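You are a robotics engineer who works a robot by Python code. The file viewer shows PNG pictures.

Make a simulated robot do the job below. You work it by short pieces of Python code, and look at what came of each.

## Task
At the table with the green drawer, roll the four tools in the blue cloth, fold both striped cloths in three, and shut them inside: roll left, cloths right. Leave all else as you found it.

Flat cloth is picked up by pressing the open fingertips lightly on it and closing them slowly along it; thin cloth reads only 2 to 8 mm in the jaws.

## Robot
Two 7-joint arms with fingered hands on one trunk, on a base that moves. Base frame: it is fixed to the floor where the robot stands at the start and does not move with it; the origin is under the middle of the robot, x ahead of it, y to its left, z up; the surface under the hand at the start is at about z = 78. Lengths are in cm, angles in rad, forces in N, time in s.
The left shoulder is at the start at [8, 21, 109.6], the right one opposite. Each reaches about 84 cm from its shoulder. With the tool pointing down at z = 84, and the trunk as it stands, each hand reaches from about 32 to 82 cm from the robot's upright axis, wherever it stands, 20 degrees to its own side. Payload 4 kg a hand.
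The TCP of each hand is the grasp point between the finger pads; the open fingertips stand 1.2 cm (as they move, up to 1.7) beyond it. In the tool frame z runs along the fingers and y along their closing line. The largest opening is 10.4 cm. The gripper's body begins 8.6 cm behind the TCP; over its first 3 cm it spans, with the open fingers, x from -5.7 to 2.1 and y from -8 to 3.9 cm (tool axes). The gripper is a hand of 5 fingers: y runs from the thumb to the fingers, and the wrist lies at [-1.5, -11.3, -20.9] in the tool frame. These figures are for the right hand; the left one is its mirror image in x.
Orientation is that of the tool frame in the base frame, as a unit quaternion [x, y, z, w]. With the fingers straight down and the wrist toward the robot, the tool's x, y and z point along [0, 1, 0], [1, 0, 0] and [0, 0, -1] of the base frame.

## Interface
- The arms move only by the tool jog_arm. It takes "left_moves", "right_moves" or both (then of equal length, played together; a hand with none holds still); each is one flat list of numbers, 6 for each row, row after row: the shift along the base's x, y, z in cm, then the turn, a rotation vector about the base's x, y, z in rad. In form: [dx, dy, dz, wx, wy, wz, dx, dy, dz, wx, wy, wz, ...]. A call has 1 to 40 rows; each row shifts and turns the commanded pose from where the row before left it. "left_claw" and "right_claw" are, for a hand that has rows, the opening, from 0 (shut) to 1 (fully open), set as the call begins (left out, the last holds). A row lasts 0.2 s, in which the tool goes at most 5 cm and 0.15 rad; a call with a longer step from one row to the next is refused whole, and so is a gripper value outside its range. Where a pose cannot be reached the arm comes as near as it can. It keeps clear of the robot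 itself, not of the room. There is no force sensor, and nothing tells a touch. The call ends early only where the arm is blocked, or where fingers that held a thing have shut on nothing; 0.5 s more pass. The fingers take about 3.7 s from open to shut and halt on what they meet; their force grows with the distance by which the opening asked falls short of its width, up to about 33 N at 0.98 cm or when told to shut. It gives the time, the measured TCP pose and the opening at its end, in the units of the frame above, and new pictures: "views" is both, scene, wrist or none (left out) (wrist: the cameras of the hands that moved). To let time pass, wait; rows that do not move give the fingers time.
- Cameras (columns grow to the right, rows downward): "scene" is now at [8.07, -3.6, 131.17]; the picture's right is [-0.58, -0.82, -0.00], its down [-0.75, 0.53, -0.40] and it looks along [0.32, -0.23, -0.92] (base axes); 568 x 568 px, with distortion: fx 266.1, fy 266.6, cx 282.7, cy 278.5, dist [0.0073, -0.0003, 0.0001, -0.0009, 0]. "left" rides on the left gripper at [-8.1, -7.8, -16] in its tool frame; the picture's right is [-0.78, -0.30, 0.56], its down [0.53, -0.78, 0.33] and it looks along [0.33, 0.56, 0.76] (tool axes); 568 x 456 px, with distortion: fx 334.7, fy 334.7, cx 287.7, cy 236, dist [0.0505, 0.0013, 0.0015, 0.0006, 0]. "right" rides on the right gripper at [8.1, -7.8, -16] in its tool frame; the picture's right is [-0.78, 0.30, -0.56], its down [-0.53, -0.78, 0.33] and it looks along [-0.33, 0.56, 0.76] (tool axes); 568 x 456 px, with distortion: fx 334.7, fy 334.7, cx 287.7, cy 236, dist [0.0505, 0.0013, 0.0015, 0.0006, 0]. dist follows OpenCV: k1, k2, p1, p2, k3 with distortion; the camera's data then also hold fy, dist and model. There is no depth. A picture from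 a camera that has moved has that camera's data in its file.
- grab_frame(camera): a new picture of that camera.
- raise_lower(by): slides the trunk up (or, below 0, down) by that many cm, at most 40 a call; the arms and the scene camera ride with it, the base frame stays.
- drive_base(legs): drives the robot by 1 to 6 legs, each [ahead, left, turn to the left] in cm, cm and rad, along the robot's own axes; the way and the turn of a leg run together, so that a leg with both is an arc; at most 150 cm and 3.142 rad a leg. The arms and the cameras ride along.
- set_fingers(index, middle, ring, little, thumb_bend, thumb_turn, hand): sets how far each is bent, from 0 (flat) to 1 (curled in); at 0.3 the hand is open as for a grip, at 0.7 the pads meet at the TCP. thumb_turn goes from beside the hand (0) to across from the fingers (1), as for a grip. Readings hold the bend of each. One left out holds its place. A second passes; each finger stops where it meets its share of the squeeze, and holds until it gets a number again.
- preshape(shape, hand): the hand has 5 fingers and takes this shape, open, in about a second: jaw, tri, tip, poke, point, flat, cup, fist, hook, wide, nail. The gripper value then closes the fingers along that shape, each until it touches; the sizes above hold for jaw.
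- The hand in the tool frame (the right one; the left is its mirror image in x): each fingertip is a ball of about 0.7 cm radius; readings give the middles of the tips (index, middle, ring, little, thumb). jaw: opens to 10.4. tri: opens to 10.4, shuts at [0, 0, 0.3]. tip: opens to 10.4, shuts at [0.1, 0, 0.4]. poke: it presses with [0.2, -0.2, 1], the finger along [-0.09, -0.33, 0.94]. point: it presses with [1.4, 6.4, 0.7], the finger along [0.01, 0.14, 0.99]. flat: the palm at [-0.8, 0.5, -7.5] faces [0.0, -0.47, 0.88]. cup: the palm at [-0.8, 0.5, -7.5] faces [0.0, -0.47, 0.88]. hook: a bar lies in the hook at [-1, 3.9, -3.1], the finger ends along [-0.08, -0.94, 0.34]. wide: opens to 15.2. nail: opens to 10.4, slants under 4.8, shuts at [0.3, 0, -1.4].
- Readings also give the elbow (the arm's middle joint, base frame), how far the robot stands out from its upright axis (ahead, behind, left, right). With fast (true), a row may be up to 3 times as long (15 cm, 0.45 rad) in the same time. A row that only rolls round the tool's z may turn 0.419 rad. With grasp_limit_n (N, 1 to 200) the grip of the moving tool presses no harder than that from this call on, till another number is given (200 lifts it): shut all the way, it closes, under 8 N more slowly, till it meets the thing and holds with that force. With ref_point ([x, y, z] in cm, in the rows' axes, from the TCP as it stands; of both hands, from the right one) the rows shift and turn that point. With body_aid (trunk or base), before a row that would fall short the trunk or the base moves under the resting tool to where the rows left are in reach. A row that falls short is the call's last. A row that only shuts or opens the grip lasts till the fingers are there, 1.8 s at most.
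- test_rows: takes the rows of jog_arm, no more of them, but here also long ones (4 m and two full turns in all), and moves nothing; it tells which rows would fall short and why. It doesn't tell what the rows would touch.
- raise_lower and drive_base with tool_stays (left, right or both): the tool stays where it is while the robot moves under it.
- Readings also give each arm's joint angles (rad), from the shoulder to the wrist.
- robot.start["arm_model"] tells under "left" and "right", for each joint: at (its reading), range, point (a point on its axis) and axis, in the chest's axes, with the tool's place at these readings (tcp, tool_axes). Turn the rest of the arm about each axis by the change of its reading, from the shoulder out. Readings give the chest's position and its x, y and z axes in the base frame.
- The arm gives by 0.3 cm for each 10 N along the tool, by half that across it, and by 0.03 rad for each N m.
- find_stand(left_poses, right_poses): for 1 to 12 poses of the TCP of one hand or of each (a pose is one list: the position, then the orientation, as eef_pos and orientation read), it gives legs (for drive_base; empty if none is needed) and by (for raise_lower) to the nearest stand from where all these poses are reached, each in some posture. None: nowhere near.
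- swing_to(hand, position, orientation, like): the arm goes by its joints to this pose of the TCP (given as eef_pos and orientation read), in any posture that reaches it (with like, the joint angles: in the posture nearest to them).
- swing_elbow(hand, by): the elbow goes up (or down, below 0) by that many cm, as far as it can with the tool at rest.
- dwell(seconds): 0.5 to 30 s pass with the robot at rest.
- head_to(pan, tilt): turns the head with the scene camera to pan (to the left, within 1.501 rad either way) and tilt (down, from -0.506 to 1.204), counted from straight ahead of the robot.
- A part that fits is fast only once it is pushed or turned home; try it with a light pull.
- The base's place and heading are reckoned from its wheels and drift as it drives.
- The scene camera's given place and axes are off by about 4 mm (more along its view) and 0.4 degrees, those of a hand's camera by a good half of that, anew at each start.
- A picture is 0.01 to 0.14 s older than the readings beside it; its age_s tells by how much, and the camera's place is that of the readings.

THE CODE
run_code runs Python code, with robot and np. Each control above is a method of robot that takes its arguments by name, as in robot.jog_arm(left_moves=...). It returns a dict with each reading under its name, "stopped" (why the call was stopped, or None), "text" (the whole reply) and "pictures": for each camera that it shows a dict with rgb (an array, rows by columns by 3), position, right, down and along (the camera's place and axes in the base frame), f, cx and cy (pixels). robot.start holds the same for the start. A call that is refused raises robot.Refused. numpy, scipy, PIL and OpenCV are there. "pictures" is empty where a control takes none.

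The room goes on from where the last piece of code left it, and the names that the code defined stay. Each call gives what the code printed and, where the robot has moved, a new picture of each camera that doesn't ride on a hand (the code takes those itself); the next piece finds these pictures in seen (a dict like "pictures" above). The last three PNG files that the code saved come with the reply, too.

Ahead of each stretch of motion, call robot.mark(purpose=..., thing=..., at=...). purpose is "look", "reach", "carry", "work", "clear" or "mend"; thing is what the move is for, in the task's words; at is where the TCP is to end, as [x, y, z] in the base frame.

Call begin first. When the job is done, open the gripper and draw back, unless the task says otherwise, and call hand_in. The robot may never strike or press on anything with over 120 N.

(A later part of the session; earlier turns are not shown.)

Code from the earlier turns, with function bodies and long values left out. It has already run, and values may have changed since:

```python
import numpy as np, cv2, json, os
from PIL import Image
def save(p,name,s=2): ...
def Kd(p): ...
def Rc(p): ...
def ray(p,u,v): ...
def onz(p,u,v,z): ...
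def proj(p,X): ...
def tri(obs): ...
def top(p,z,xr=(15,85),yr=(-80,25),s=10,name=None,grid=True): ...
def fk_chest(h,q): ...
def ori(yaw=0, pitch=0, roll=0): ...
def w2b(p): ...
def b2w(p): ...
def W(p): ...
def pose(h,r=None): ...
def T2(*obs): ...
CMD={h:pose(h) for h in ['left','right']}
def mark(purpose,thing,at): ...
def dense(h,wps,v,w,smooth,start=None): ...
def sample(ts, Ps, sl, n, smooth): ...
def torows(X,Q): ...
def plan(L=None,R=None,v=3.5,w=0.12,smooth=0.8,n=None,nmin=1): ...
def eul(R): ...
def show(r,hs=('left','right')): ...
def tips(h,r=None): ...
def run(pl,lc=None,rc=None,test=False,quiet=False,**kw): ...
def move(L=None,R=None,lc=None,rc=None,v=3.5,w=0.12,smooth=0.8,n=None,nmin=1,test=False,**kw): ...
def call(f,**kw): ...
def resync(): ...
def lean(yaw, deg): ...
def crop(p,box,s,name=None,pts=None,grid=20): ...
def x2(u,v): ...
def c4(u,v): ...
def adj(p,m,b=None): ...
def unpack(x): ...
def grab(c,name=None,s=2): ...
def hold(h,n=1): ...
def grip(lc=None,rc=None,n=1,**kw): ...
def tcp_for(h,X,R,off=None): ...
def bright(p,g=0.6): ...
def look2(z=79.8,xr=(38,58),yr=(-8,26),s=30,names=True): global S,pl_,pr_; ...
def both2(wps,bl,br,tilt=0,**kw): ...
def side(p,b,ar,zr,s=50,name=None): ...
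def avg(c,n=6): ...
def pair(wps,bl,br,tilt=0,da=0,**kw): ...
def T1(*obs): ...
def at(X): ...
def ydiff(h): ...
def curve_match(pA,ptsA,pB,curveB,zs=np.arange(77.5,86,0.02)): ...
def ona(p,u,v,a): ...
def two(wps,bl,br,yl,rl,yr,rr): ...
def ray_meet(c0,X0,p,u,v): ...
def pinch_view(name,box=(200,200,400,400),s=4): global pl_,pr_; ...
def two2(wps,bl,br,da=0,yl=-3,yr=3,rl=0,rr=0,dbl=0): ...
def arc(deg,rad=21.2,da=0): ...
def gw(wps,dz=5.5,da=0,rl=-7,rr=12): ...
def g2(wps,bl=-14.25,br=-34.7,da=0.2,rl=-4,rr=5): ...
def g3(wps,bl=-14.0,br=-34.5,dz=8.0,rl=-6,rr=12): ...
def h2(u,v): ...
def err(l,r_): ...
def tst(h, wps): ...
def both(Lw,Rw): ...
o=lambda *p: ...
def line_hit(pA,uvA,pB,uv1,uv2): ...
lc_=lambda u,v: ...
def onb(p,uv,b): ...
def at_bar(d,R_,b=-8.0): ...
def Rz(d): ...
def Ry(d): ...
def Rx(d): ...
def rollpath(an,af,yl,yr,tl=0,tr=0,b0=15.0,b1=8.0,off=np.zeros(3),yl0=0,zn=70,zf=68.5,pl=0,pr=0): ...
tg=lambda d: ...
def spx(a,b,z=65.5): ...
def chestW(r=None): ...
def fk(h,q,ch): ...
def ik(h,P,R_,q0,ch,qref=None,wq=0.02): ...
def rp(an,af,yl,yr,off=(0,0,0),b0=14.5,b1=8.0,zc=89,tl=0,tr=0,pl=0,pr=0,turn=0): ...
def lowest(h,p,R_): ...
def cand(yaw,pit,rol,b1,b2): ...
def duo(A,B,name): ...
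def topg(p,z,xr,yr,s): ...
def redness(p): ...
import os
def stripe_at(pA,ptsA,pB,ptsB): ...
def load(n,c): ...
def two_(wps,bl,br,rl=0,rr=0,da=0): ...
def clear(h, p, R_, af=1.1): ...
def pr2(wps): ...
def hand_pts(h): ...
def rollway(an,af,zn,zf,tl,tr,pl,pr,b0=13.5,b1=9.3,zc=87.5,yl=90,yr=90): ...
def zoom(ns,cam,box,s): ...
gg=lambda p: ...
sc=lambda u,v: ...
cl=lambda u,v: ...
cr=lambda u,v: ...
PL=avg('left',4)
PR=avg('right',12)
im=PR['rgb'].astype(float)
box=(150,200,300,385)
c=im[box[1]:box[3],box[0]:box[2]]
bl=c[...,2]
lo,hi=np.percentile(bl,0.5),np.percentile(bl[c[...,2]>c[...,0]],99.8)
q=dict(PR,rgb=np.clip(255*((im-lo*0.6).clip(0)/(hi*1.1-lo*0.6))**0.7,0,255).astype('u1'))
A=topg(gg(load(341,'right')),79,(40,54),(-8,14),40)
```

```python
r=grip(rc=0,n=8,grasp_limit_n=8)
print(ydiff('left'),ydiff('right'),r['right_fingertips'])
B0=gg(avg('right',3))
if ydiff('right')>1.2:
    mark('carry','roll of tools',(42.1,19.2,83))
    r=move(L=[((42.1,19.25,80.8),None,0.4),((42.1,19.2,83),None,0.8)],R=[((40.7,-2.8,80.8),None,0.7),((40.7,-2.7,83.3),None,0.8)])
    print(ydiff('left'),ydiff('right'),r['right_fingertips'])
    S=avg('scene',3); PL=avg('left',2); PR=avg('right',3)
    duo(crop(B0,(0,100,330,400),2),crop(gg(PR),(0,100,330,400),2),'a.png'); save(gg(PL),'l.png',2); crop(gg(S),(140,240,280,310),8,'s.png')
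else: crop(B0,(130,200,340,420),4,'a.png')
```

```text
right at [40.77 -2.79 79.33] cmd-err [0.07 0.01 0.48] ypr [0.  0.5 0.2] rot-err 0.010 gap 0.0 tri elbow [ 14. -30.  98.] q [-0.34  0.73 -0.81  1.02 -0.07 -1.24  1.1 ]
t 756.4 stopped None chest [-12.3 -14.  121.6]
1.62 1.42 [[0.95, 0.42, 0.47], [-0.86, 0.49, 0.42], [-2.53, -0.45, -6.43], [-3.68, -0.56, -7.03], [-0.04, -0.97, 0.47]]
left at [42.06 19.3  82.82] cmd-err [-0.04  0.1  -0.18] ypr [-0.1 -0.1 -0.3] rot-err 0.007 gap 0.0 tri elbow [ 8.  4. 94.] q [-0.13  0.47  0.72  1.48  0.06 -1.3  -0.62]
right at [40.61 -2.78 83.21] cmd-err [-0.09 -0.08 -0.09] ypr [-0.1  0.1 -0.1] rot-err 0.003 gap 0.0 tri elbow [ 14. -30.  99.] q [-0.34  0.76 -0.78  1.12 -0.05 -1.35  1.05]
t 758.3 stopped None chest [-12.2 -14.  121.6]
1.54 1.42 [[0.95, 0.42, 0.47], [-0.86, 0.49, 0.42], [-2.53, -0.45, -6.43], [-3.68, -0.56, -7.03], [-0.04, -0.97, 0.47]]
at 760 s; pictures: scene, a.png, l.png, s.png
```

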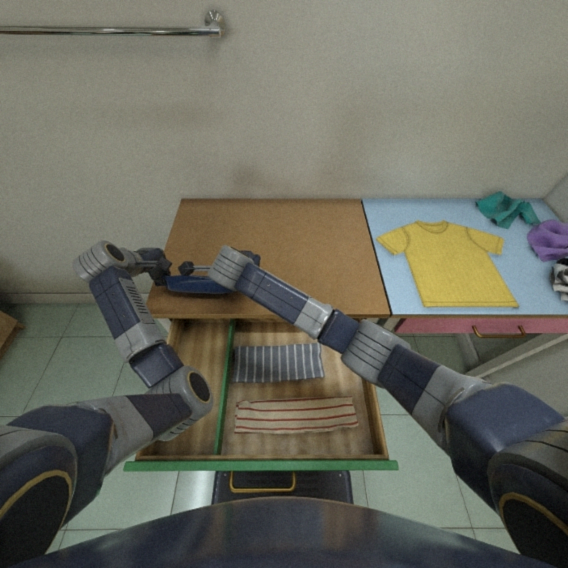

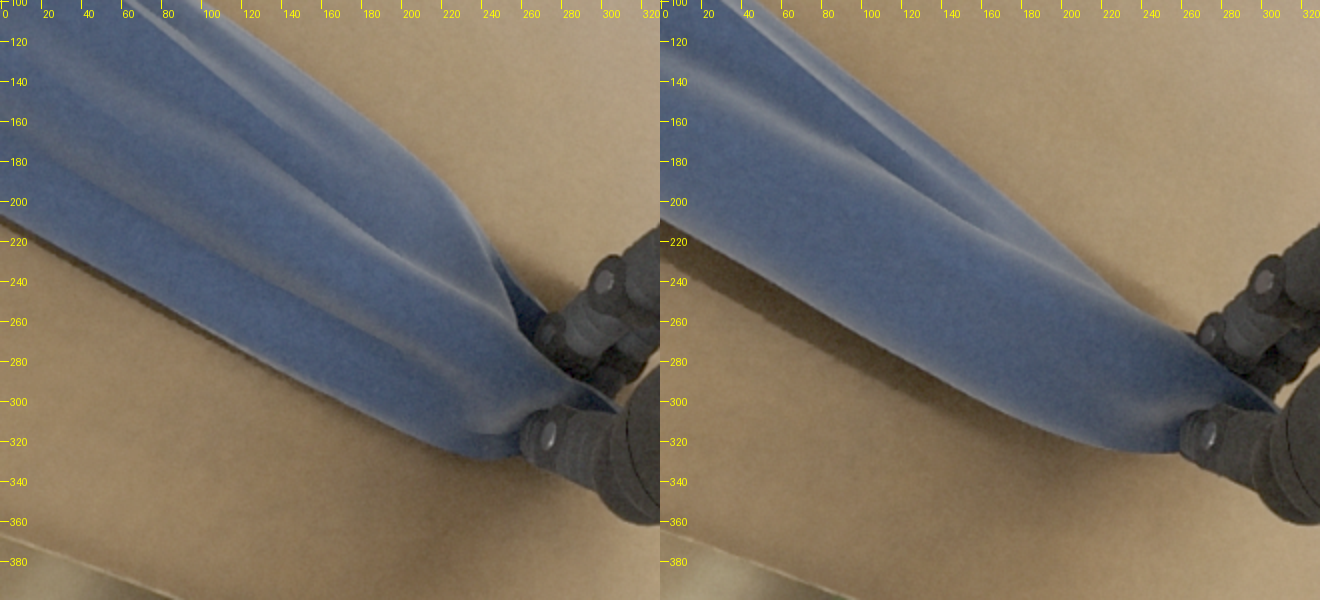

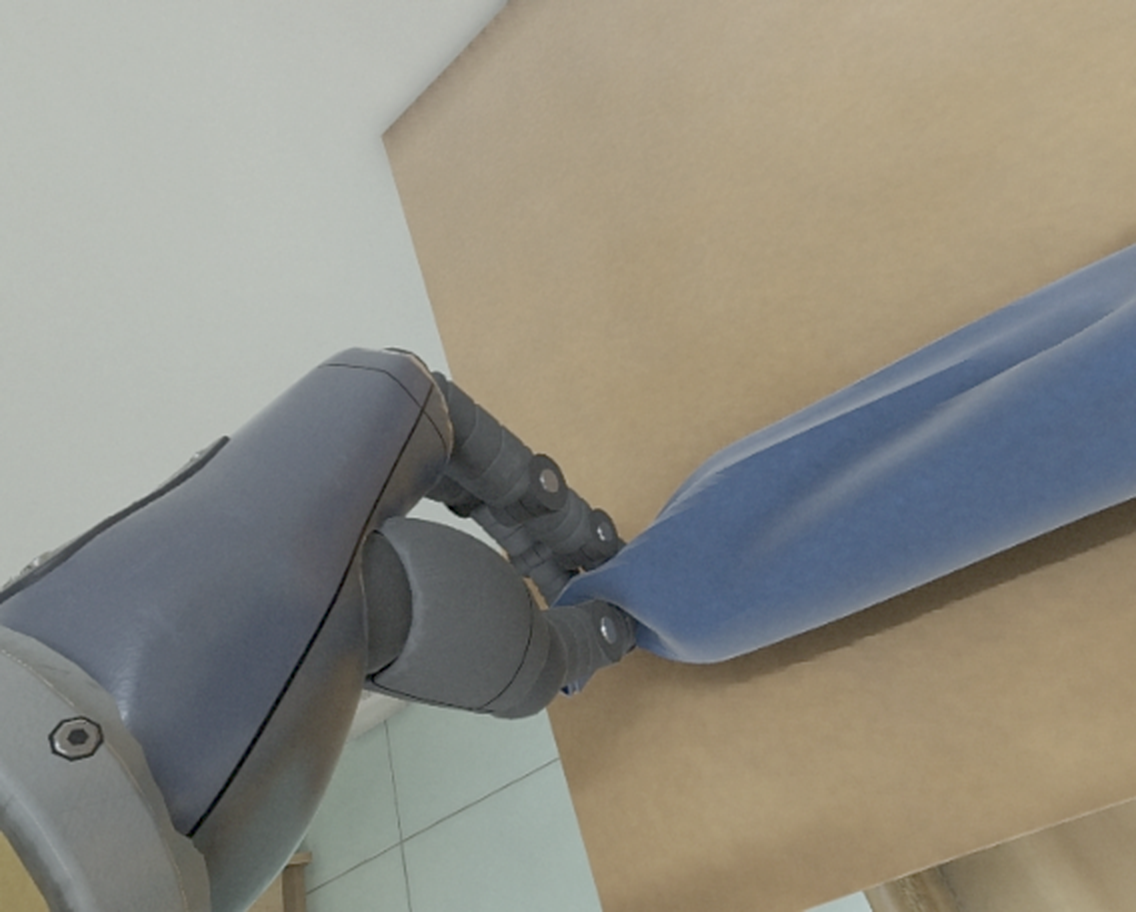

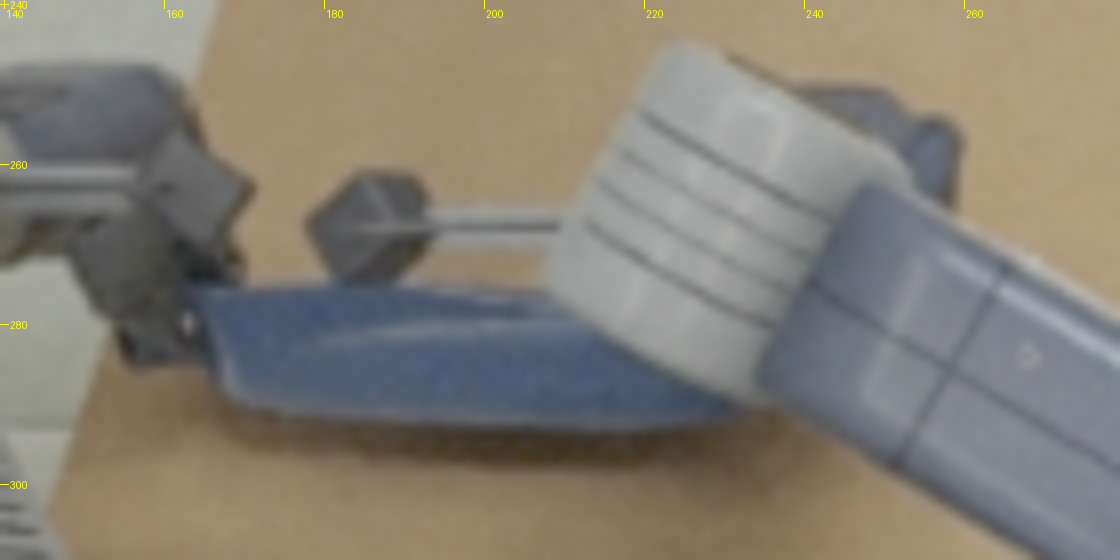

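```python
def hh(pl_,Rl,pr_,Rr):
    # least gap between a camera (ball 2.4) and the other hand's camera, palm and wrist
    def parts(h,p,R_):
        s=-1 if h=='left' else 1
        P=np.array([(8.1*s,-7.8,-16,2.4),(4.5*s,-7.8,-15.5,1.2),(-1.5*s,-3,-11,4.2),(-1.5*s,-7,-15,4.0),(-1.5*s,-11.3,-20.9,5.5)])
        return P[:,:3]@R_.T+np.array(p,float),P[:,3]
    A,ra=parts('left',pl_,Rl); B,rb=parts('right',pr_,Rr)
    return round(float((np.linalg.norm(A[:,None]-B[None],axis=2)-ra[:,None]-rb[None]).min()),1)
def way(af=28.1,s1=21.5,tl=13,tr=13,pl=-8,pr=14,zn=69.2,zf=68.9,b0=12.0,b1=10.0):
    rows=[(8,(40.6,-1.8),86,21.9,0.15,0),(30,(39.3,1),86.5,21.9,0.5,0),(55,(36.8,5),86.5,21.8,0.9,0.1),(76,(31.5,9.8),85.3,21.6,1,0.5),(90,(af,b0),80.5,s1,1,1),(90,(af,b0),74.5,s1,1,1)]
    Lw=[];Rw=[]
    for th,R_,z,s,k,m in rows:
        Lp=np.array(R_)+(Rz(th)@np.array([0,s,0]))[:2]; yw=(th+3.7)*90/93.7
        Lw.append((np.r_[Lp,z],ori(yw,pl*k,tl*m))); Rw.append((np.r_[R_,z+0.3],ori(yw,pr*k,-tr*m)))
    RL,RR=Lw[-1][1],Rw[-1][1]
    Lw+=[(np.array([af-s1,(b0+b1)/2,71.3]),RL),(np.array([af-s1,b1,zn]),RL)]; Rw+=[(np.array([af,(b0+b1)/2,71.2]),RR),(np.array([af,b1,zf]),RR)]
    return Lw,Rw
for kw in ({},dict(pl=-12,pr=14),dict(pl=12,pr=-10),dict(pl=-10,pr=14,tl=11,tr=11,af=27.8,s1=21.2)):
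    Lw,Rw=way(**kw)
    print(kw,[hh(*l,*r_) for l,r_ in zip(Lw,Rw)],clear('left',*Lw[-1]),clear('right',*Rw[-1]),clear('left',*Lw[-3]),clear('right',*Rw[-3]),clear('right',*Rw[-4]))
    print('    ',both(Lw,Rw)[:330].replace('\n',' | '))
print(hh(*CMD['left'],*CMD['right']))
```

```text
{} [1.3, 2.2, 3.3, 2.3, 1.9, 1.9, 2.1, 2.2] {'front': 2.1, 'fwall': 1.3, 'lwall': 2.9} {'div': 1.3, 'top': 1.0} {} {'top': 2.4} {}
     every row is in reach | 
{'pl': -12, 'pr': 14} [1.3, 2.6, 4.2, 3.5, 3.1, 3.1, 3.3, 3.4] {'front': 2.0, 'fwall': 1.2, 'lwall': 2.6} {'div': 1.3, 'top': 1.0} {} {'top': 2.4} {}
     every row is in reach | 
{'pl': 12, 'pr': -10} [0.9, 1.5, 2.8, 2.2, 2.2, 2.2, 2.0, 2.0] {'front': 2.2, 'fwall': 1.8, 'div': 1.8} {'lwall': 2.8, 'top': 0.9} {} {'top': 1.7} {}
     every row is in reach | 
{'pl': -10, 'pr': 14, 'tl': 11, 'tr': 11, 'af': 27.8, 's1': 21.2} [1.3, 2.4, 3.8, 3.1, 2.5, 2.5, 2.6, 2.7] {'front': 1.9, 'fwall': 1.1, 'lwall': 2.8} {'div': 1.4, 'top': 1.0} {} {'top': 2.4} {}
     every row is in reach | 
1.1
at 764 s; pictures: scene
```

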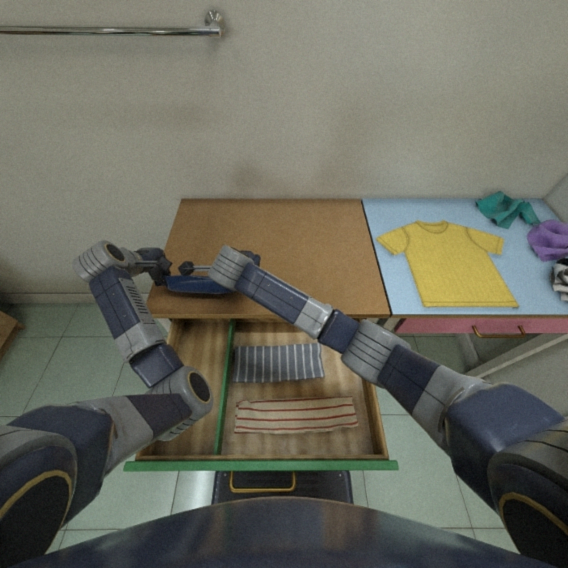

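```python
Lw,Rw=way(af=27.9,s1=21.4)
mark('carry','roll of tools',Lw[2][0])
r=move(L=Lw[:3],R=Rw[:3],v=2.2,w=0.085,smooth=0.9)
print([l for l in r['text'].split('\n') if 'reach' in l],ydiff('left'),ydiff('right'))
S=grab('scene'); PL=grab('left'); PR=grab('right')
save(gg(PL),'l.png',2); save(gg(PR),'r.png',2)
```

```text
left at [18.94 17.56 86.42] cmd-err [-0.01  0.06 -0.08] ypr [56.2 -7.1  1. ] rot-err 0.006 gap 0.0 tri elbow [-13.  10.  93.] q [-0.48 -0.24  0.62  2.26 -0.27 -1.72  0.78]
right at [36.72  4.91 86.76] cmd-err [-0.08 -0.09 -0.04] ypr [56.5 12.7 -1.1] rot-err 0.005 gap 0.0 tri elbow [ 14. -35.  98.] q [-0.12  0.73 -0.95  1.28  0.52 -0.86  0.04]
t 767.6 stopped None chest [-12.3 -14.  121.6]
[] 1.54 1.42
at 768 s; pictures: scene, l.png, r.png
```

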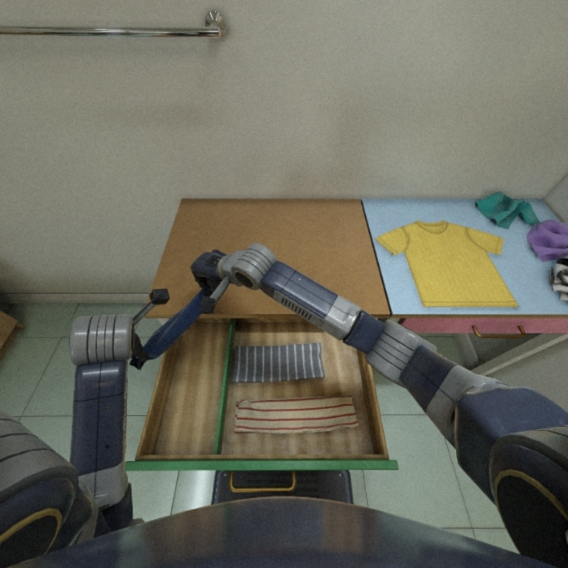

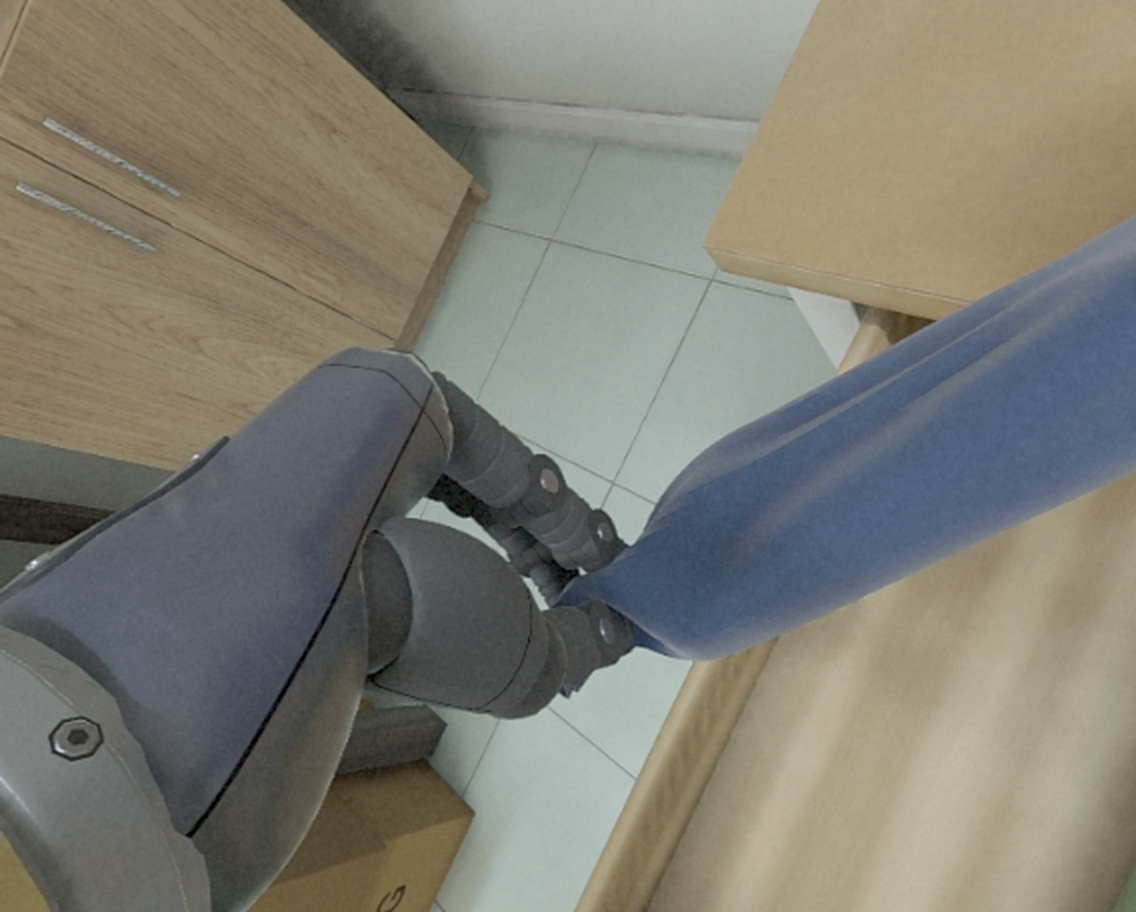

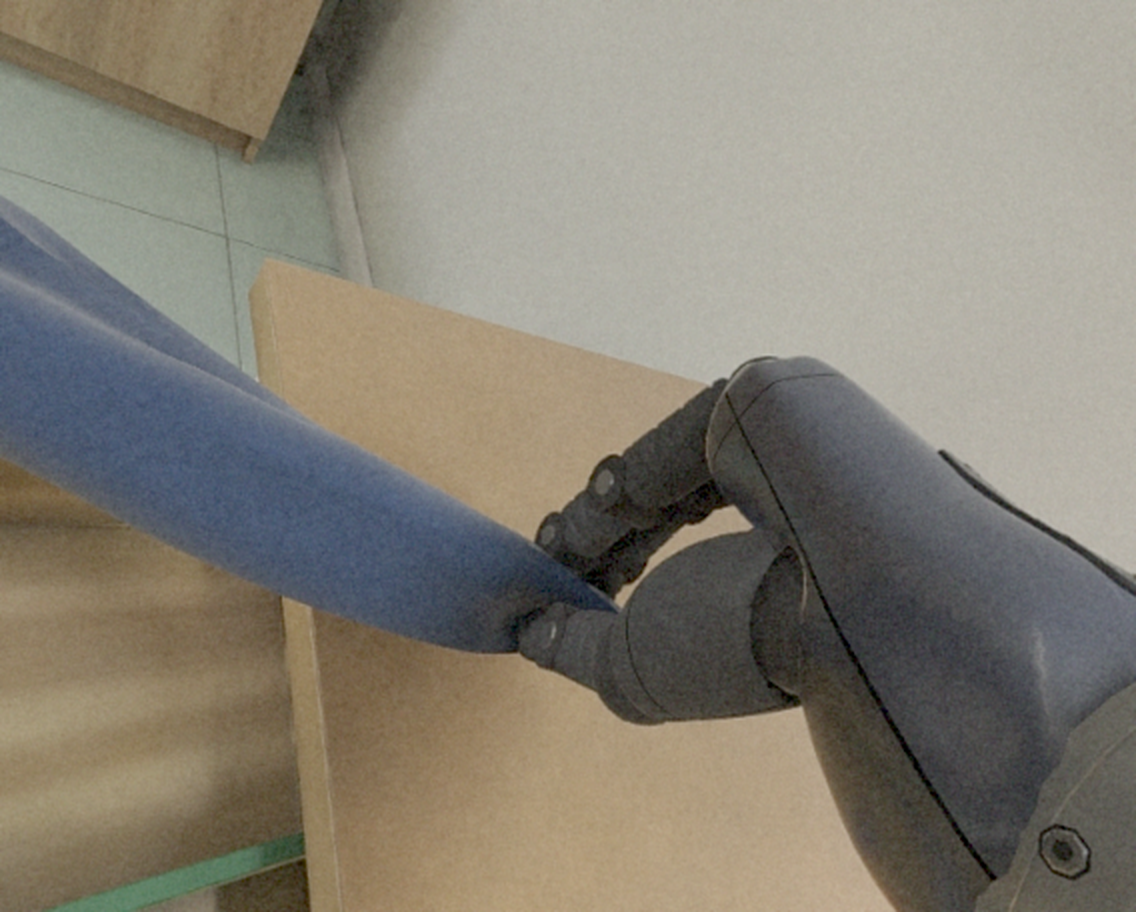

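```python
Lw,Rw=way(af=27.9,s1=21.4,b0=12.5,b1=10.0)
sp=[2.2,2.0,1.8,1.1]
L2=[(p,R_,v) for (p,R_),v in zip(Lw[3:7],sp)]; R2=[(p,R_,v) for (p,R_),v in zip(Rw[3:7],sp)]
t=move(L=L2,R=R2,w=0.085,smooth=0.7,test=True)
if 'every row' in t['text']:
    mark('carry','roll of tools',Lw[6][0])
    r=move(L=L2,R=R2,w=0.085,smooth=0.7)
    print([l for l in r['text'].split('\n') if 'reach' in l],ydiff('left'),ydiff('right'))
    S=grab('scene'); PL=grab('left'); PR=grab('right')
    save(gg(PL),'l.png',2); save(gg(PR),'r.png',2); crop(gg(S),(120,290,290,480),5,'s.png')
```

```text
16 rows: every row is in reach
left fingertips at the last pose, as now bent (base frame): [[10.7, 8.6, 70.4], [9.1, 9.2, 70.9], [9.1, 9.3, 78.1], [8.1, 9.6, 78.8], [9.5, 7.4, 70.9]]
right fingertips at the last pose, as now bent (base frame): [[29.3, 1.8, 70.6], [31.1, 1.3, 71.1], [30.3, -1.2, 77.8], [31.2, -1.8, 78.5], [29.8, 0.2, 70.5]]
left at [ 6.46 11.33 71.19] cmd-err [-0.04  0.08 -0.11] ypr [90.1 -7.9 12.6] rot-err 0.007 gap 0.0 tri elbow [-19.  11.  96.] q [-0.26 -0.46 -0.    1.89 -0.44 -1.76  1.77]
right at [27.83 11.13 71.09] cmd-err [-0.07 -0.12 -0.11] ypr [ 90.   14.1 -13.1] rot-err 0.004 gap 0.0 tri elbow [ 13. -31.  98.] q [-0.33  0.67 -1.12  0.8   1.3  -0.39 -1.09]
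t 773.1 stopped None chest [-12.4 -14.  121.7]
[] 1.54 1.42
at 773 s; pictures: scene, l.png, r.png, s.png
```

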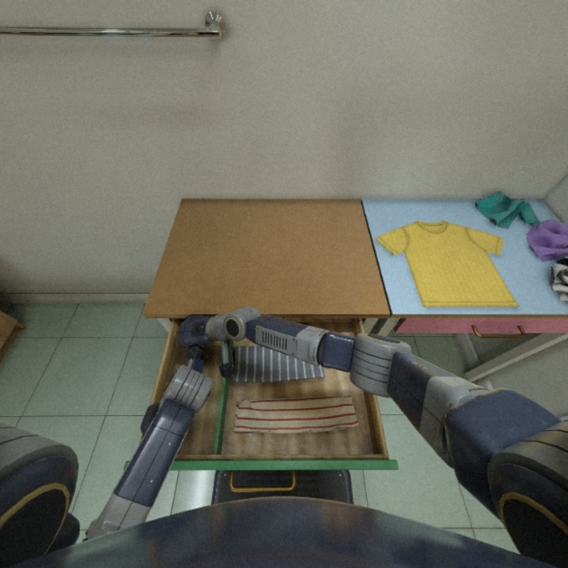

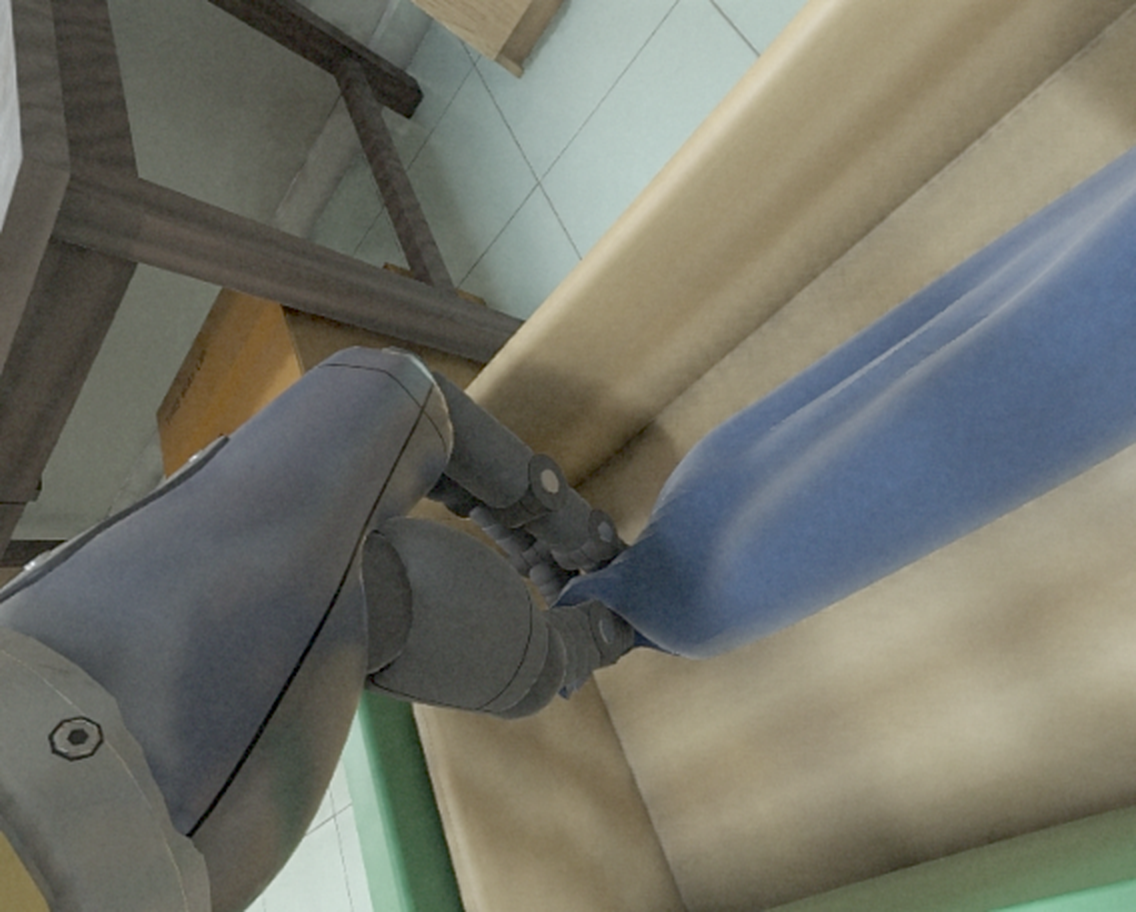

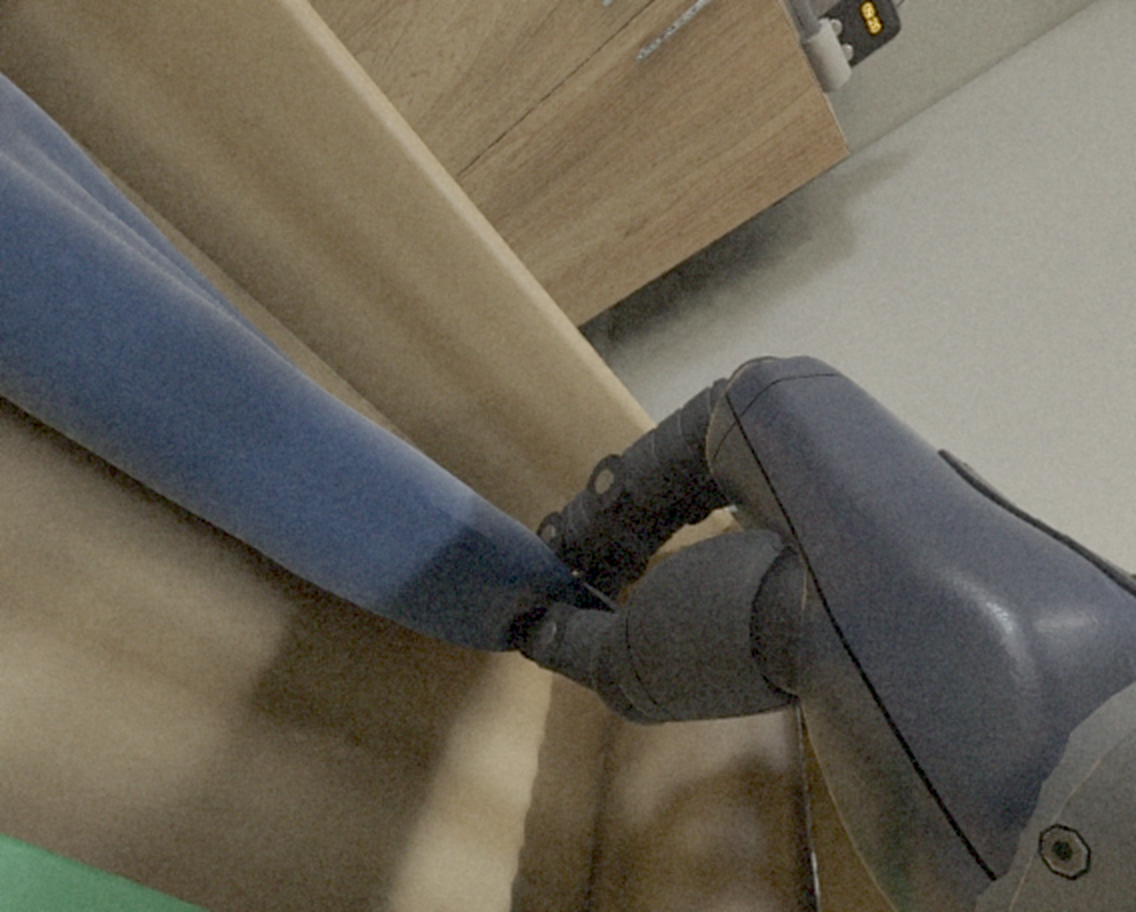

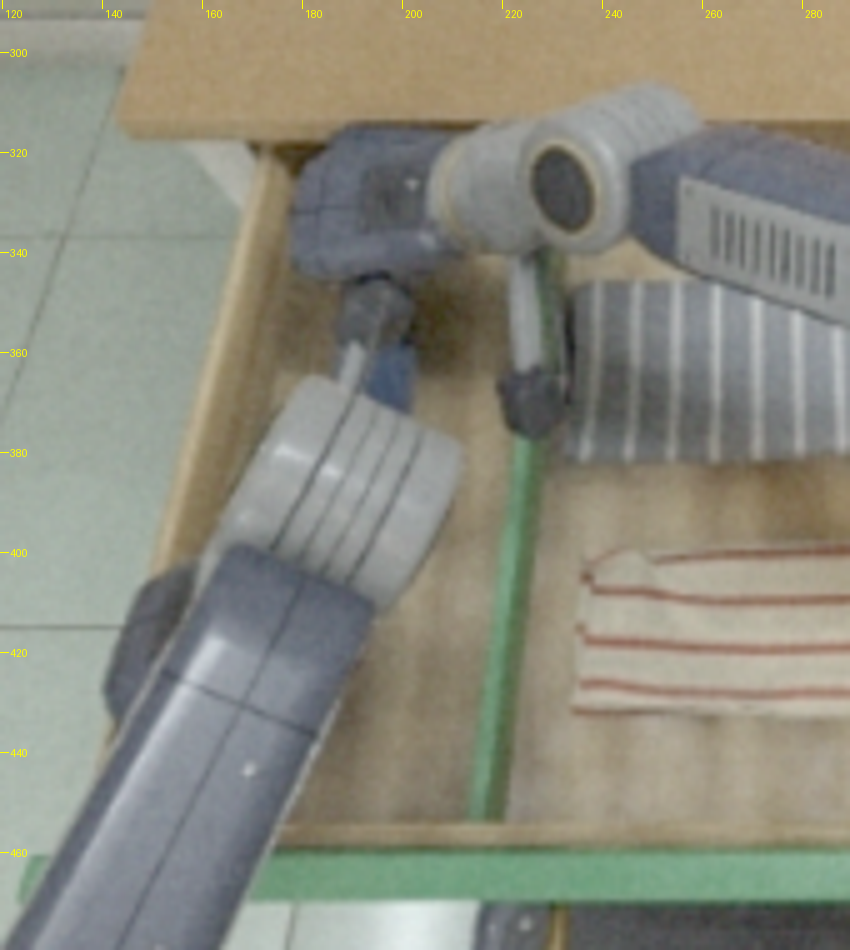

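```python
L3=[((6.7,10.6,69.6),ori(90,-9,14),0.7),((6.8,10.0,68.0),ori(90,-10,15),0.6)]
R3=[((27.9,10.0,69.5),ori(90,11,-13),0.7),((27.9,9.2,67.9),ori(90,8,-13),0.6)]
for l,r_ in zip(L3,R3): print(clear('left',*l[:2]),clear('right',*r_[:2]),hh(*l[:2],*r_[:2]))
t=move(L=L3,R=R3,test=True)
ok=min(list(clear('left',*L3[-1][:2]).values())+list(clear('right',*R3[-1][:2]).values()))>0.8
if 'every row' in t['text'] and ok:
    mark('carry','roll of tools',L3[-1][0])
    r=move(L=L3,R=R3)
    print([l for l in r['text'].split('\n') if 'reach' in l],ydiff('left'),ydiff('right'))
    PL=avg('left',2); PR=avg('right',2)
    save(gg(PL),'l.png',2); save(gg(PR),'r.png',2)
```

```text
{'front': 2.3, 'fwall': 1.7, 'lwall': 2.2} {'div': 2.2, 'top': 1.1} 2.1
{'front': 2.4, 'fwall': 1.5, 'lwall': 2.4} {'div': 0.8, 'top': 1.3} 1.8
8 rows: every row is in reach
left fingertips at the last pose, as now bent (base frame): [[10.5, 7.3, 67.1], [8.9, 7.9, 67.7], [9.3, 8.2, 74.8], [8.3, 8.4, 75.6], [9.3, 6.1, 67.7]]
right fingertips at the last pose, as now bent (base frame): [[28.6, -0.1, 67.3], [30.4, -0.7, 67.7], [29.8, -2.4, 74.6], [30.7, -3.0, 75.3], [29.1, -1.8, 67.3]]
at 773 s; pictures: scene
```

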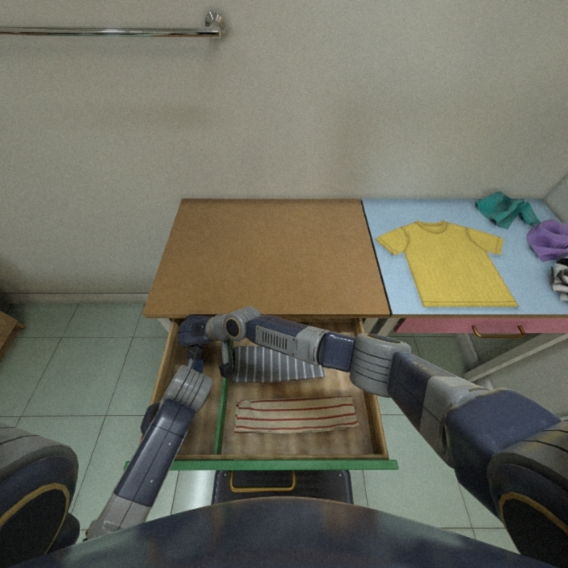

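```python
L3=[((6.7,10.6,69.6),ori(90,-10,14),0.7),((6.8,10.0,68.0),ori(90,-13,14),0.6)]
R3=[((27.9,10.3,69.5),ori(90,10,-13),0.7),((27.9,9.7,67.9),ori(90,5,-13),0.6)]
for l,r_ in zip(L3,R3): print(clear('left',*l[:2]),clear('right',*r_[:2]),hh(*l[:2],*r_[:2]))
t=move(L=L3,R=R3,test=True)
ok=min(list(clear('left',*L3[-1][:2]).values())+list(clear('right',*R3[-1][:2]).values()))>0.9
if 'every row' in t['text'] and ok:
    mark('carry','roll of tools',L3[-1][0])
    r=move(L=L3,R=R3)
    print([l for l in r['text'].split('\n') if 'reach' in l],ydiff('left'),ydiff('right'))
    PL=avg('left',2); PR=avg('right',2)
    save(gg(PL),'l.png',2); save(gg(PR),'r.png',2)
```

```text
{'front': 2.2, 'fwall': 1.7, 'lwall': 2.2} {'div': 2.5, 'top': 1.1} 1.9
{'front': 2.3, 'fwall': 1.4, 'lwall': 2.0} {'div': 1.6, 'top': 1.3} 1.4
8 rows: every row is in reach
left fingertips at the last pose, as now bent (base frame): [[10.5, 7.2, 67.1], [8.9, 7.8, 67.6], [9.3, 8.5, 74.7], [8.2, 8.8, 75.5], [9.3, 6.1, 67.8]]
right fingertips at the last pose, as now bent (base frame): [[28.8, 0.3, 67.3], [30.5, -0.2, 67.7], [30.0, -1.6, 74.7], [31.0, -2.2, 75.4], [29.2, -1.3, 67.4]]
left at [ 6.7  10.09 67.98] cmd-err [-0.1   0.09 -0.02] ypr [ 90.  -13.   13.4] rot-err 0.010 gap 0.0 tri elbow [-19.  10.  95.] q [-0.22 -0.44  0.01  1.79 -0.36 -1.66  1.76]
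right at [27.86  9.58 67.88] cmd-err [-0.04 -0.12 -0.02] ypr [ 90.    5.3 -13. ] rot-err 0.006 gap 0.0 tri elbow [ 14. -29.  98.] q [-0.4   0.71 -1.16  0.71  1.08 -0.42 -0.83]
t 775.2 stopped None chest [-12.4 -14.  121.7]
[] 1.5 1.42
at 776 s; pictures: scene, l.png, r.png
```

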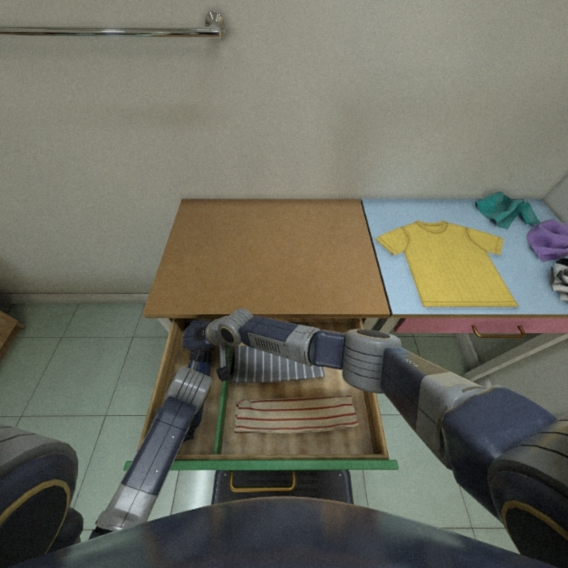

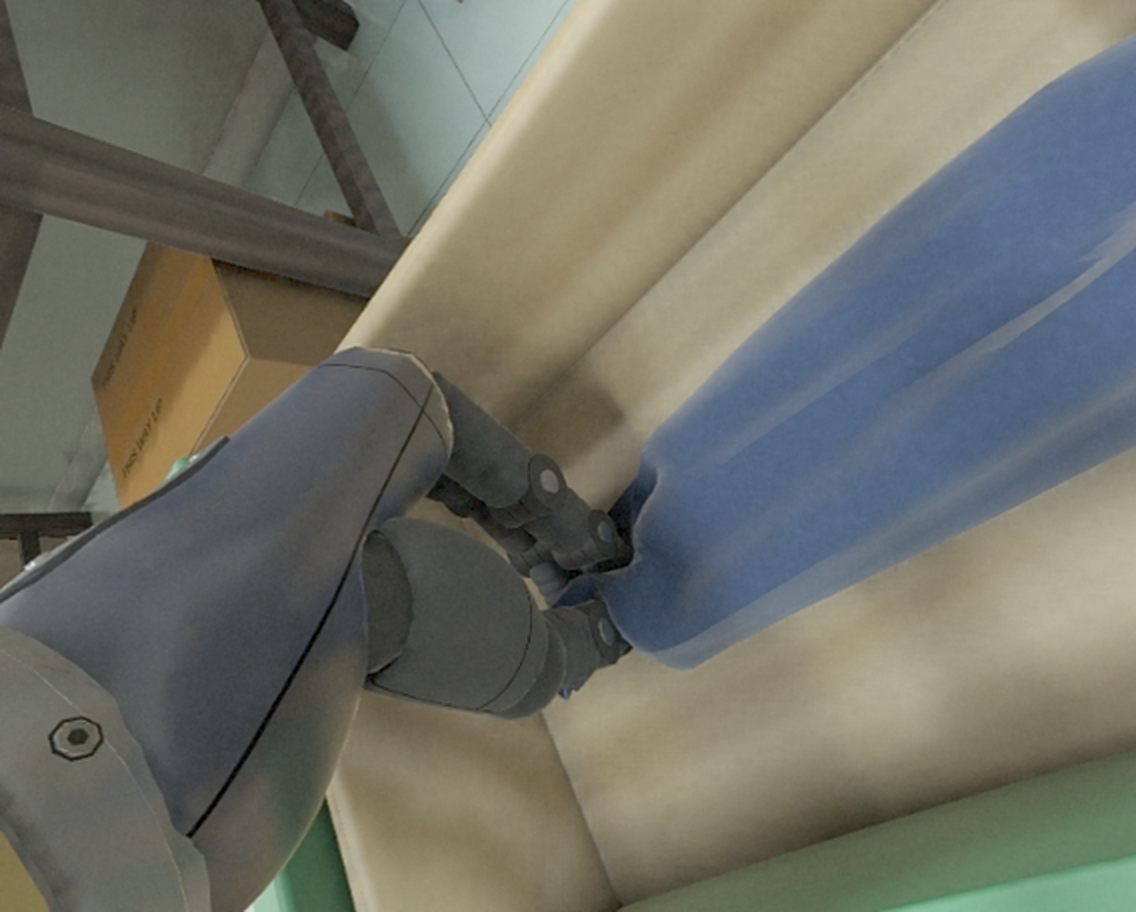

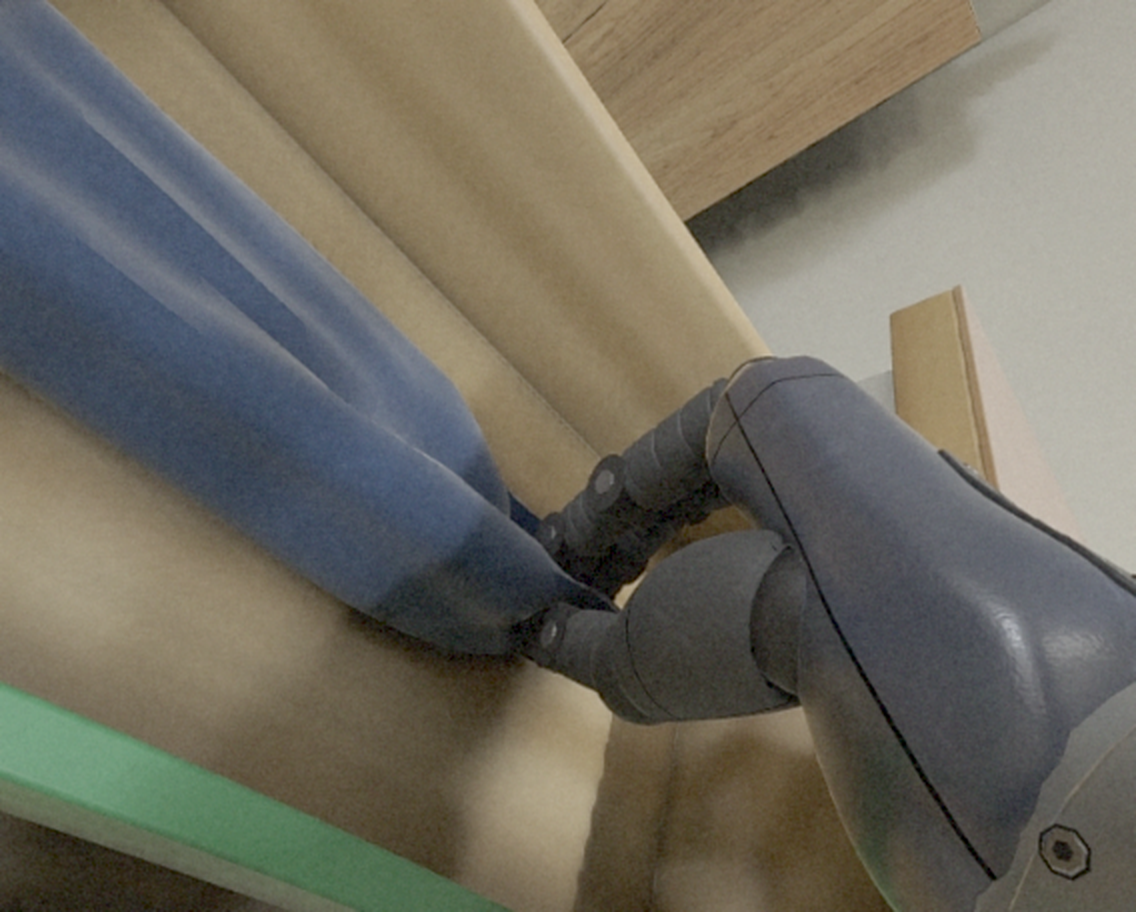

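```python
mark('clear','roll of tools',(6.0,10.0,81))
pL,RL=CMD['left']; pR,RR=CMD['right']
r=move(L=[(pL+[0,0,0.4],RL)],R=[(pR+[0,0.2,0.4],RR)],lc=2.6,rc=2.6,n=5)
L4=[(pL+[0,0,3.5],RL,1.0),((6.2,10,76),ori(90,-11,11),1.8),((6.0,10,81),ori(85,-8,6),2.2)]
R4=[(pR+[0,0.2,3.5],RR,1.0),((27.3,9.5,76),ori(90,6,-11),1.8),((27.3,8.5,81),ori(85,6,-6),2.2)]
for l,r_ in zip(L4,R4): print(clear('left',*l[:2]),clear('right',*r_[:2]),hh(*l[:2],*r_[:2]))
t=move(L=L4,R=R4,test=True)
if 'every row' in t['text']:
    r=move(L=L4,R=R4)
S=avg('scene',3); PL=avg('left',4); PR=avg('right',4)
save(gg(PL),'l.png',2); save(gg(PR),'r.png',2)
```

```text
left at [ 6.75 10.06 68.31] cmd-err [-0.05  0.06 -0.09] ypr [ 90.  -13.   13.4] rot-err 0.010 gap 2.59 tri elbow [-19.  10.  95.] q [-0.22 -0.44  0.01  1.8  -0.36 -1.67  1.76]
right at [27.9   9.81 68.18] cmd-err [-0.   -0.09 -0.12] ypr [ 90.1   5.3 -13.1] rot-err 0.006 gap 2.65 tri elbow [ 14. -29.  98.] q [-0.41  0.72 -1.16  0.71  1.07 -0.43 -0.81]
t 777.8 stopped None chest [-12.4 -14.  121.7]
{'front': 2.6, 'fwall': 2.9, 'lwall': 2.7} {'top': 1.1} 1.3
{} {} 1.0
{} {} -0.4
10 rows: every row is in reach
left fingertips at the last pose, as now bent (base frame): [[10.6, 8.9, 80.1], [8.9, 9.6, 80.3], [7.3, 8.4, 86.8], [6.2, 8.8, 87.5], [8.1, 5.5, 80.9]]
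right fingertips at the last pose, as now bent (base frame): [[28.7, 0.9, 80.7], [30.2, 0.2, 80.9], [29.7, -3.3, 86.6], [30.6, -3.9, 87.4], [27.7, -3.2, 80.4]]
left at [ 5.92 10.09 80.92] cmd-err [-0.08  0.09 -0.08] ypr [85.2 -8.1  5.7] rot-err 0.007 gap 2.61 tri elbow [-22.  13.  98.] q [-0.32 -0.58 -0.08  2.27 -0.53 -1.91  1.74]
right at [27.28  8.42 80.94] cmd-err [-0.02 -0.08 -0.06] ypr [84.7  6.2 -6. ] rot-err 0.006 gap 2.64 tri elbow [ 15. -33.  99.] q [-0.18  0.76 -1.15  1.19  0.84 -0.82 -0.4 ]
t 780.4 stopped None chest [-12.4 -14.  121.7]
at 780 s; pictures: scene, l.png, r.png
```

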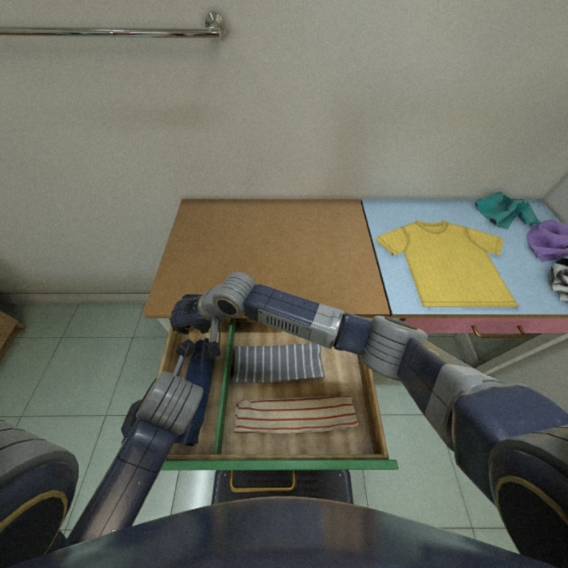

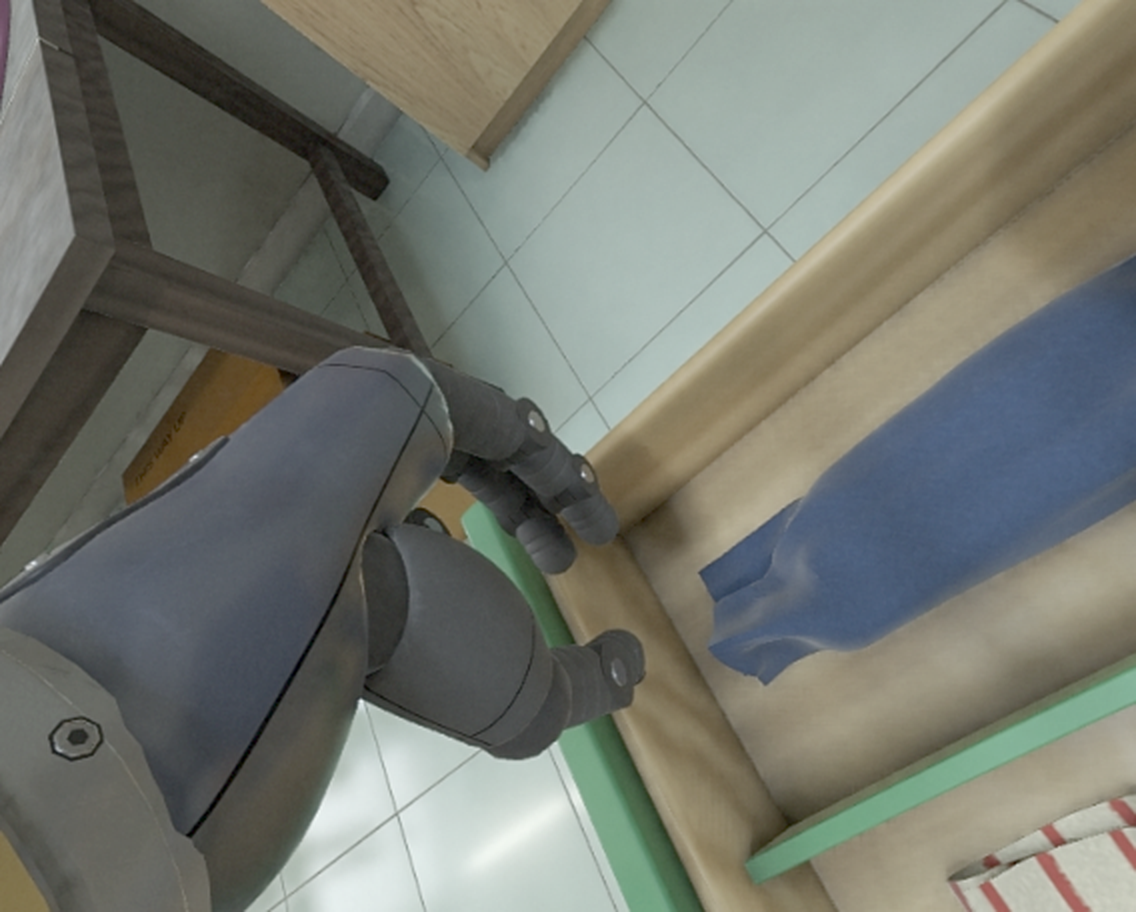

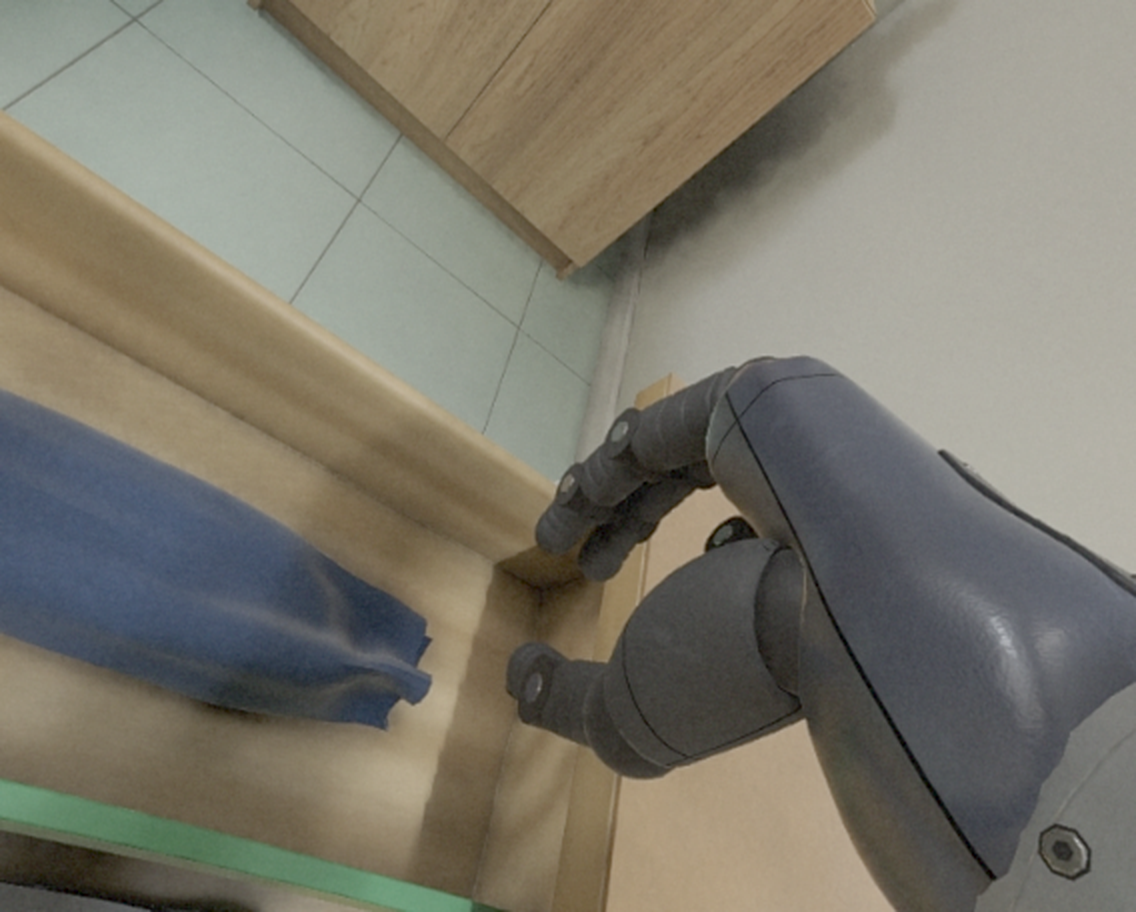

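```python
def closeway(b,pit,rol,yaw=0,mid=(25,5)):
    Rp=ori(yaw,pit,rol)
    return [((2,12,81),ori(55,-4,0)),((-4.5,b+3,80),ori(mid[0],mid[1],rol*0.5)),((-7,b+1,76),ori(yaw,pit*0.6,rol)),((-6.2,b,70.5),Rp),((0,b,70.5),Rp),((15,b,70.5),Rp),((31.2,b,70.5),Rp),((22,b+1,72),Rp)]
for b in (4,9):
  for pit,rol,yaw in ((35,0,0),(35,-12,0),(30,-20,0),(30,0,15),(30,-10,-15)):
    t=tst('left',closeway(b,pit,rol,yaw)); print(b,pit,rol,yaw,'OK' if t.startswith('every') else t[27:150])
Rpark=[((28,0,86),ori(65,5,0)),((27,-20,90),ori(25,0,0)),((25,-32,90),ori(5,0,0))]
print(tst('right',Rpark)[:60])
```

```text
4 35 0 0 OK
4 35 -12 0 OK
4 30 -20 0 OK
4 30 0 15 OK
4 30 -10 -15 OK
9 35 0 0 OK
9 35 -12 0 OK
9 30 -20 0 OK
9 30 0 15 OK
9 30 -10 -15 OK
every row is in reach
right fingertips at the last pose, as
at 780 s; pictures: scene
```

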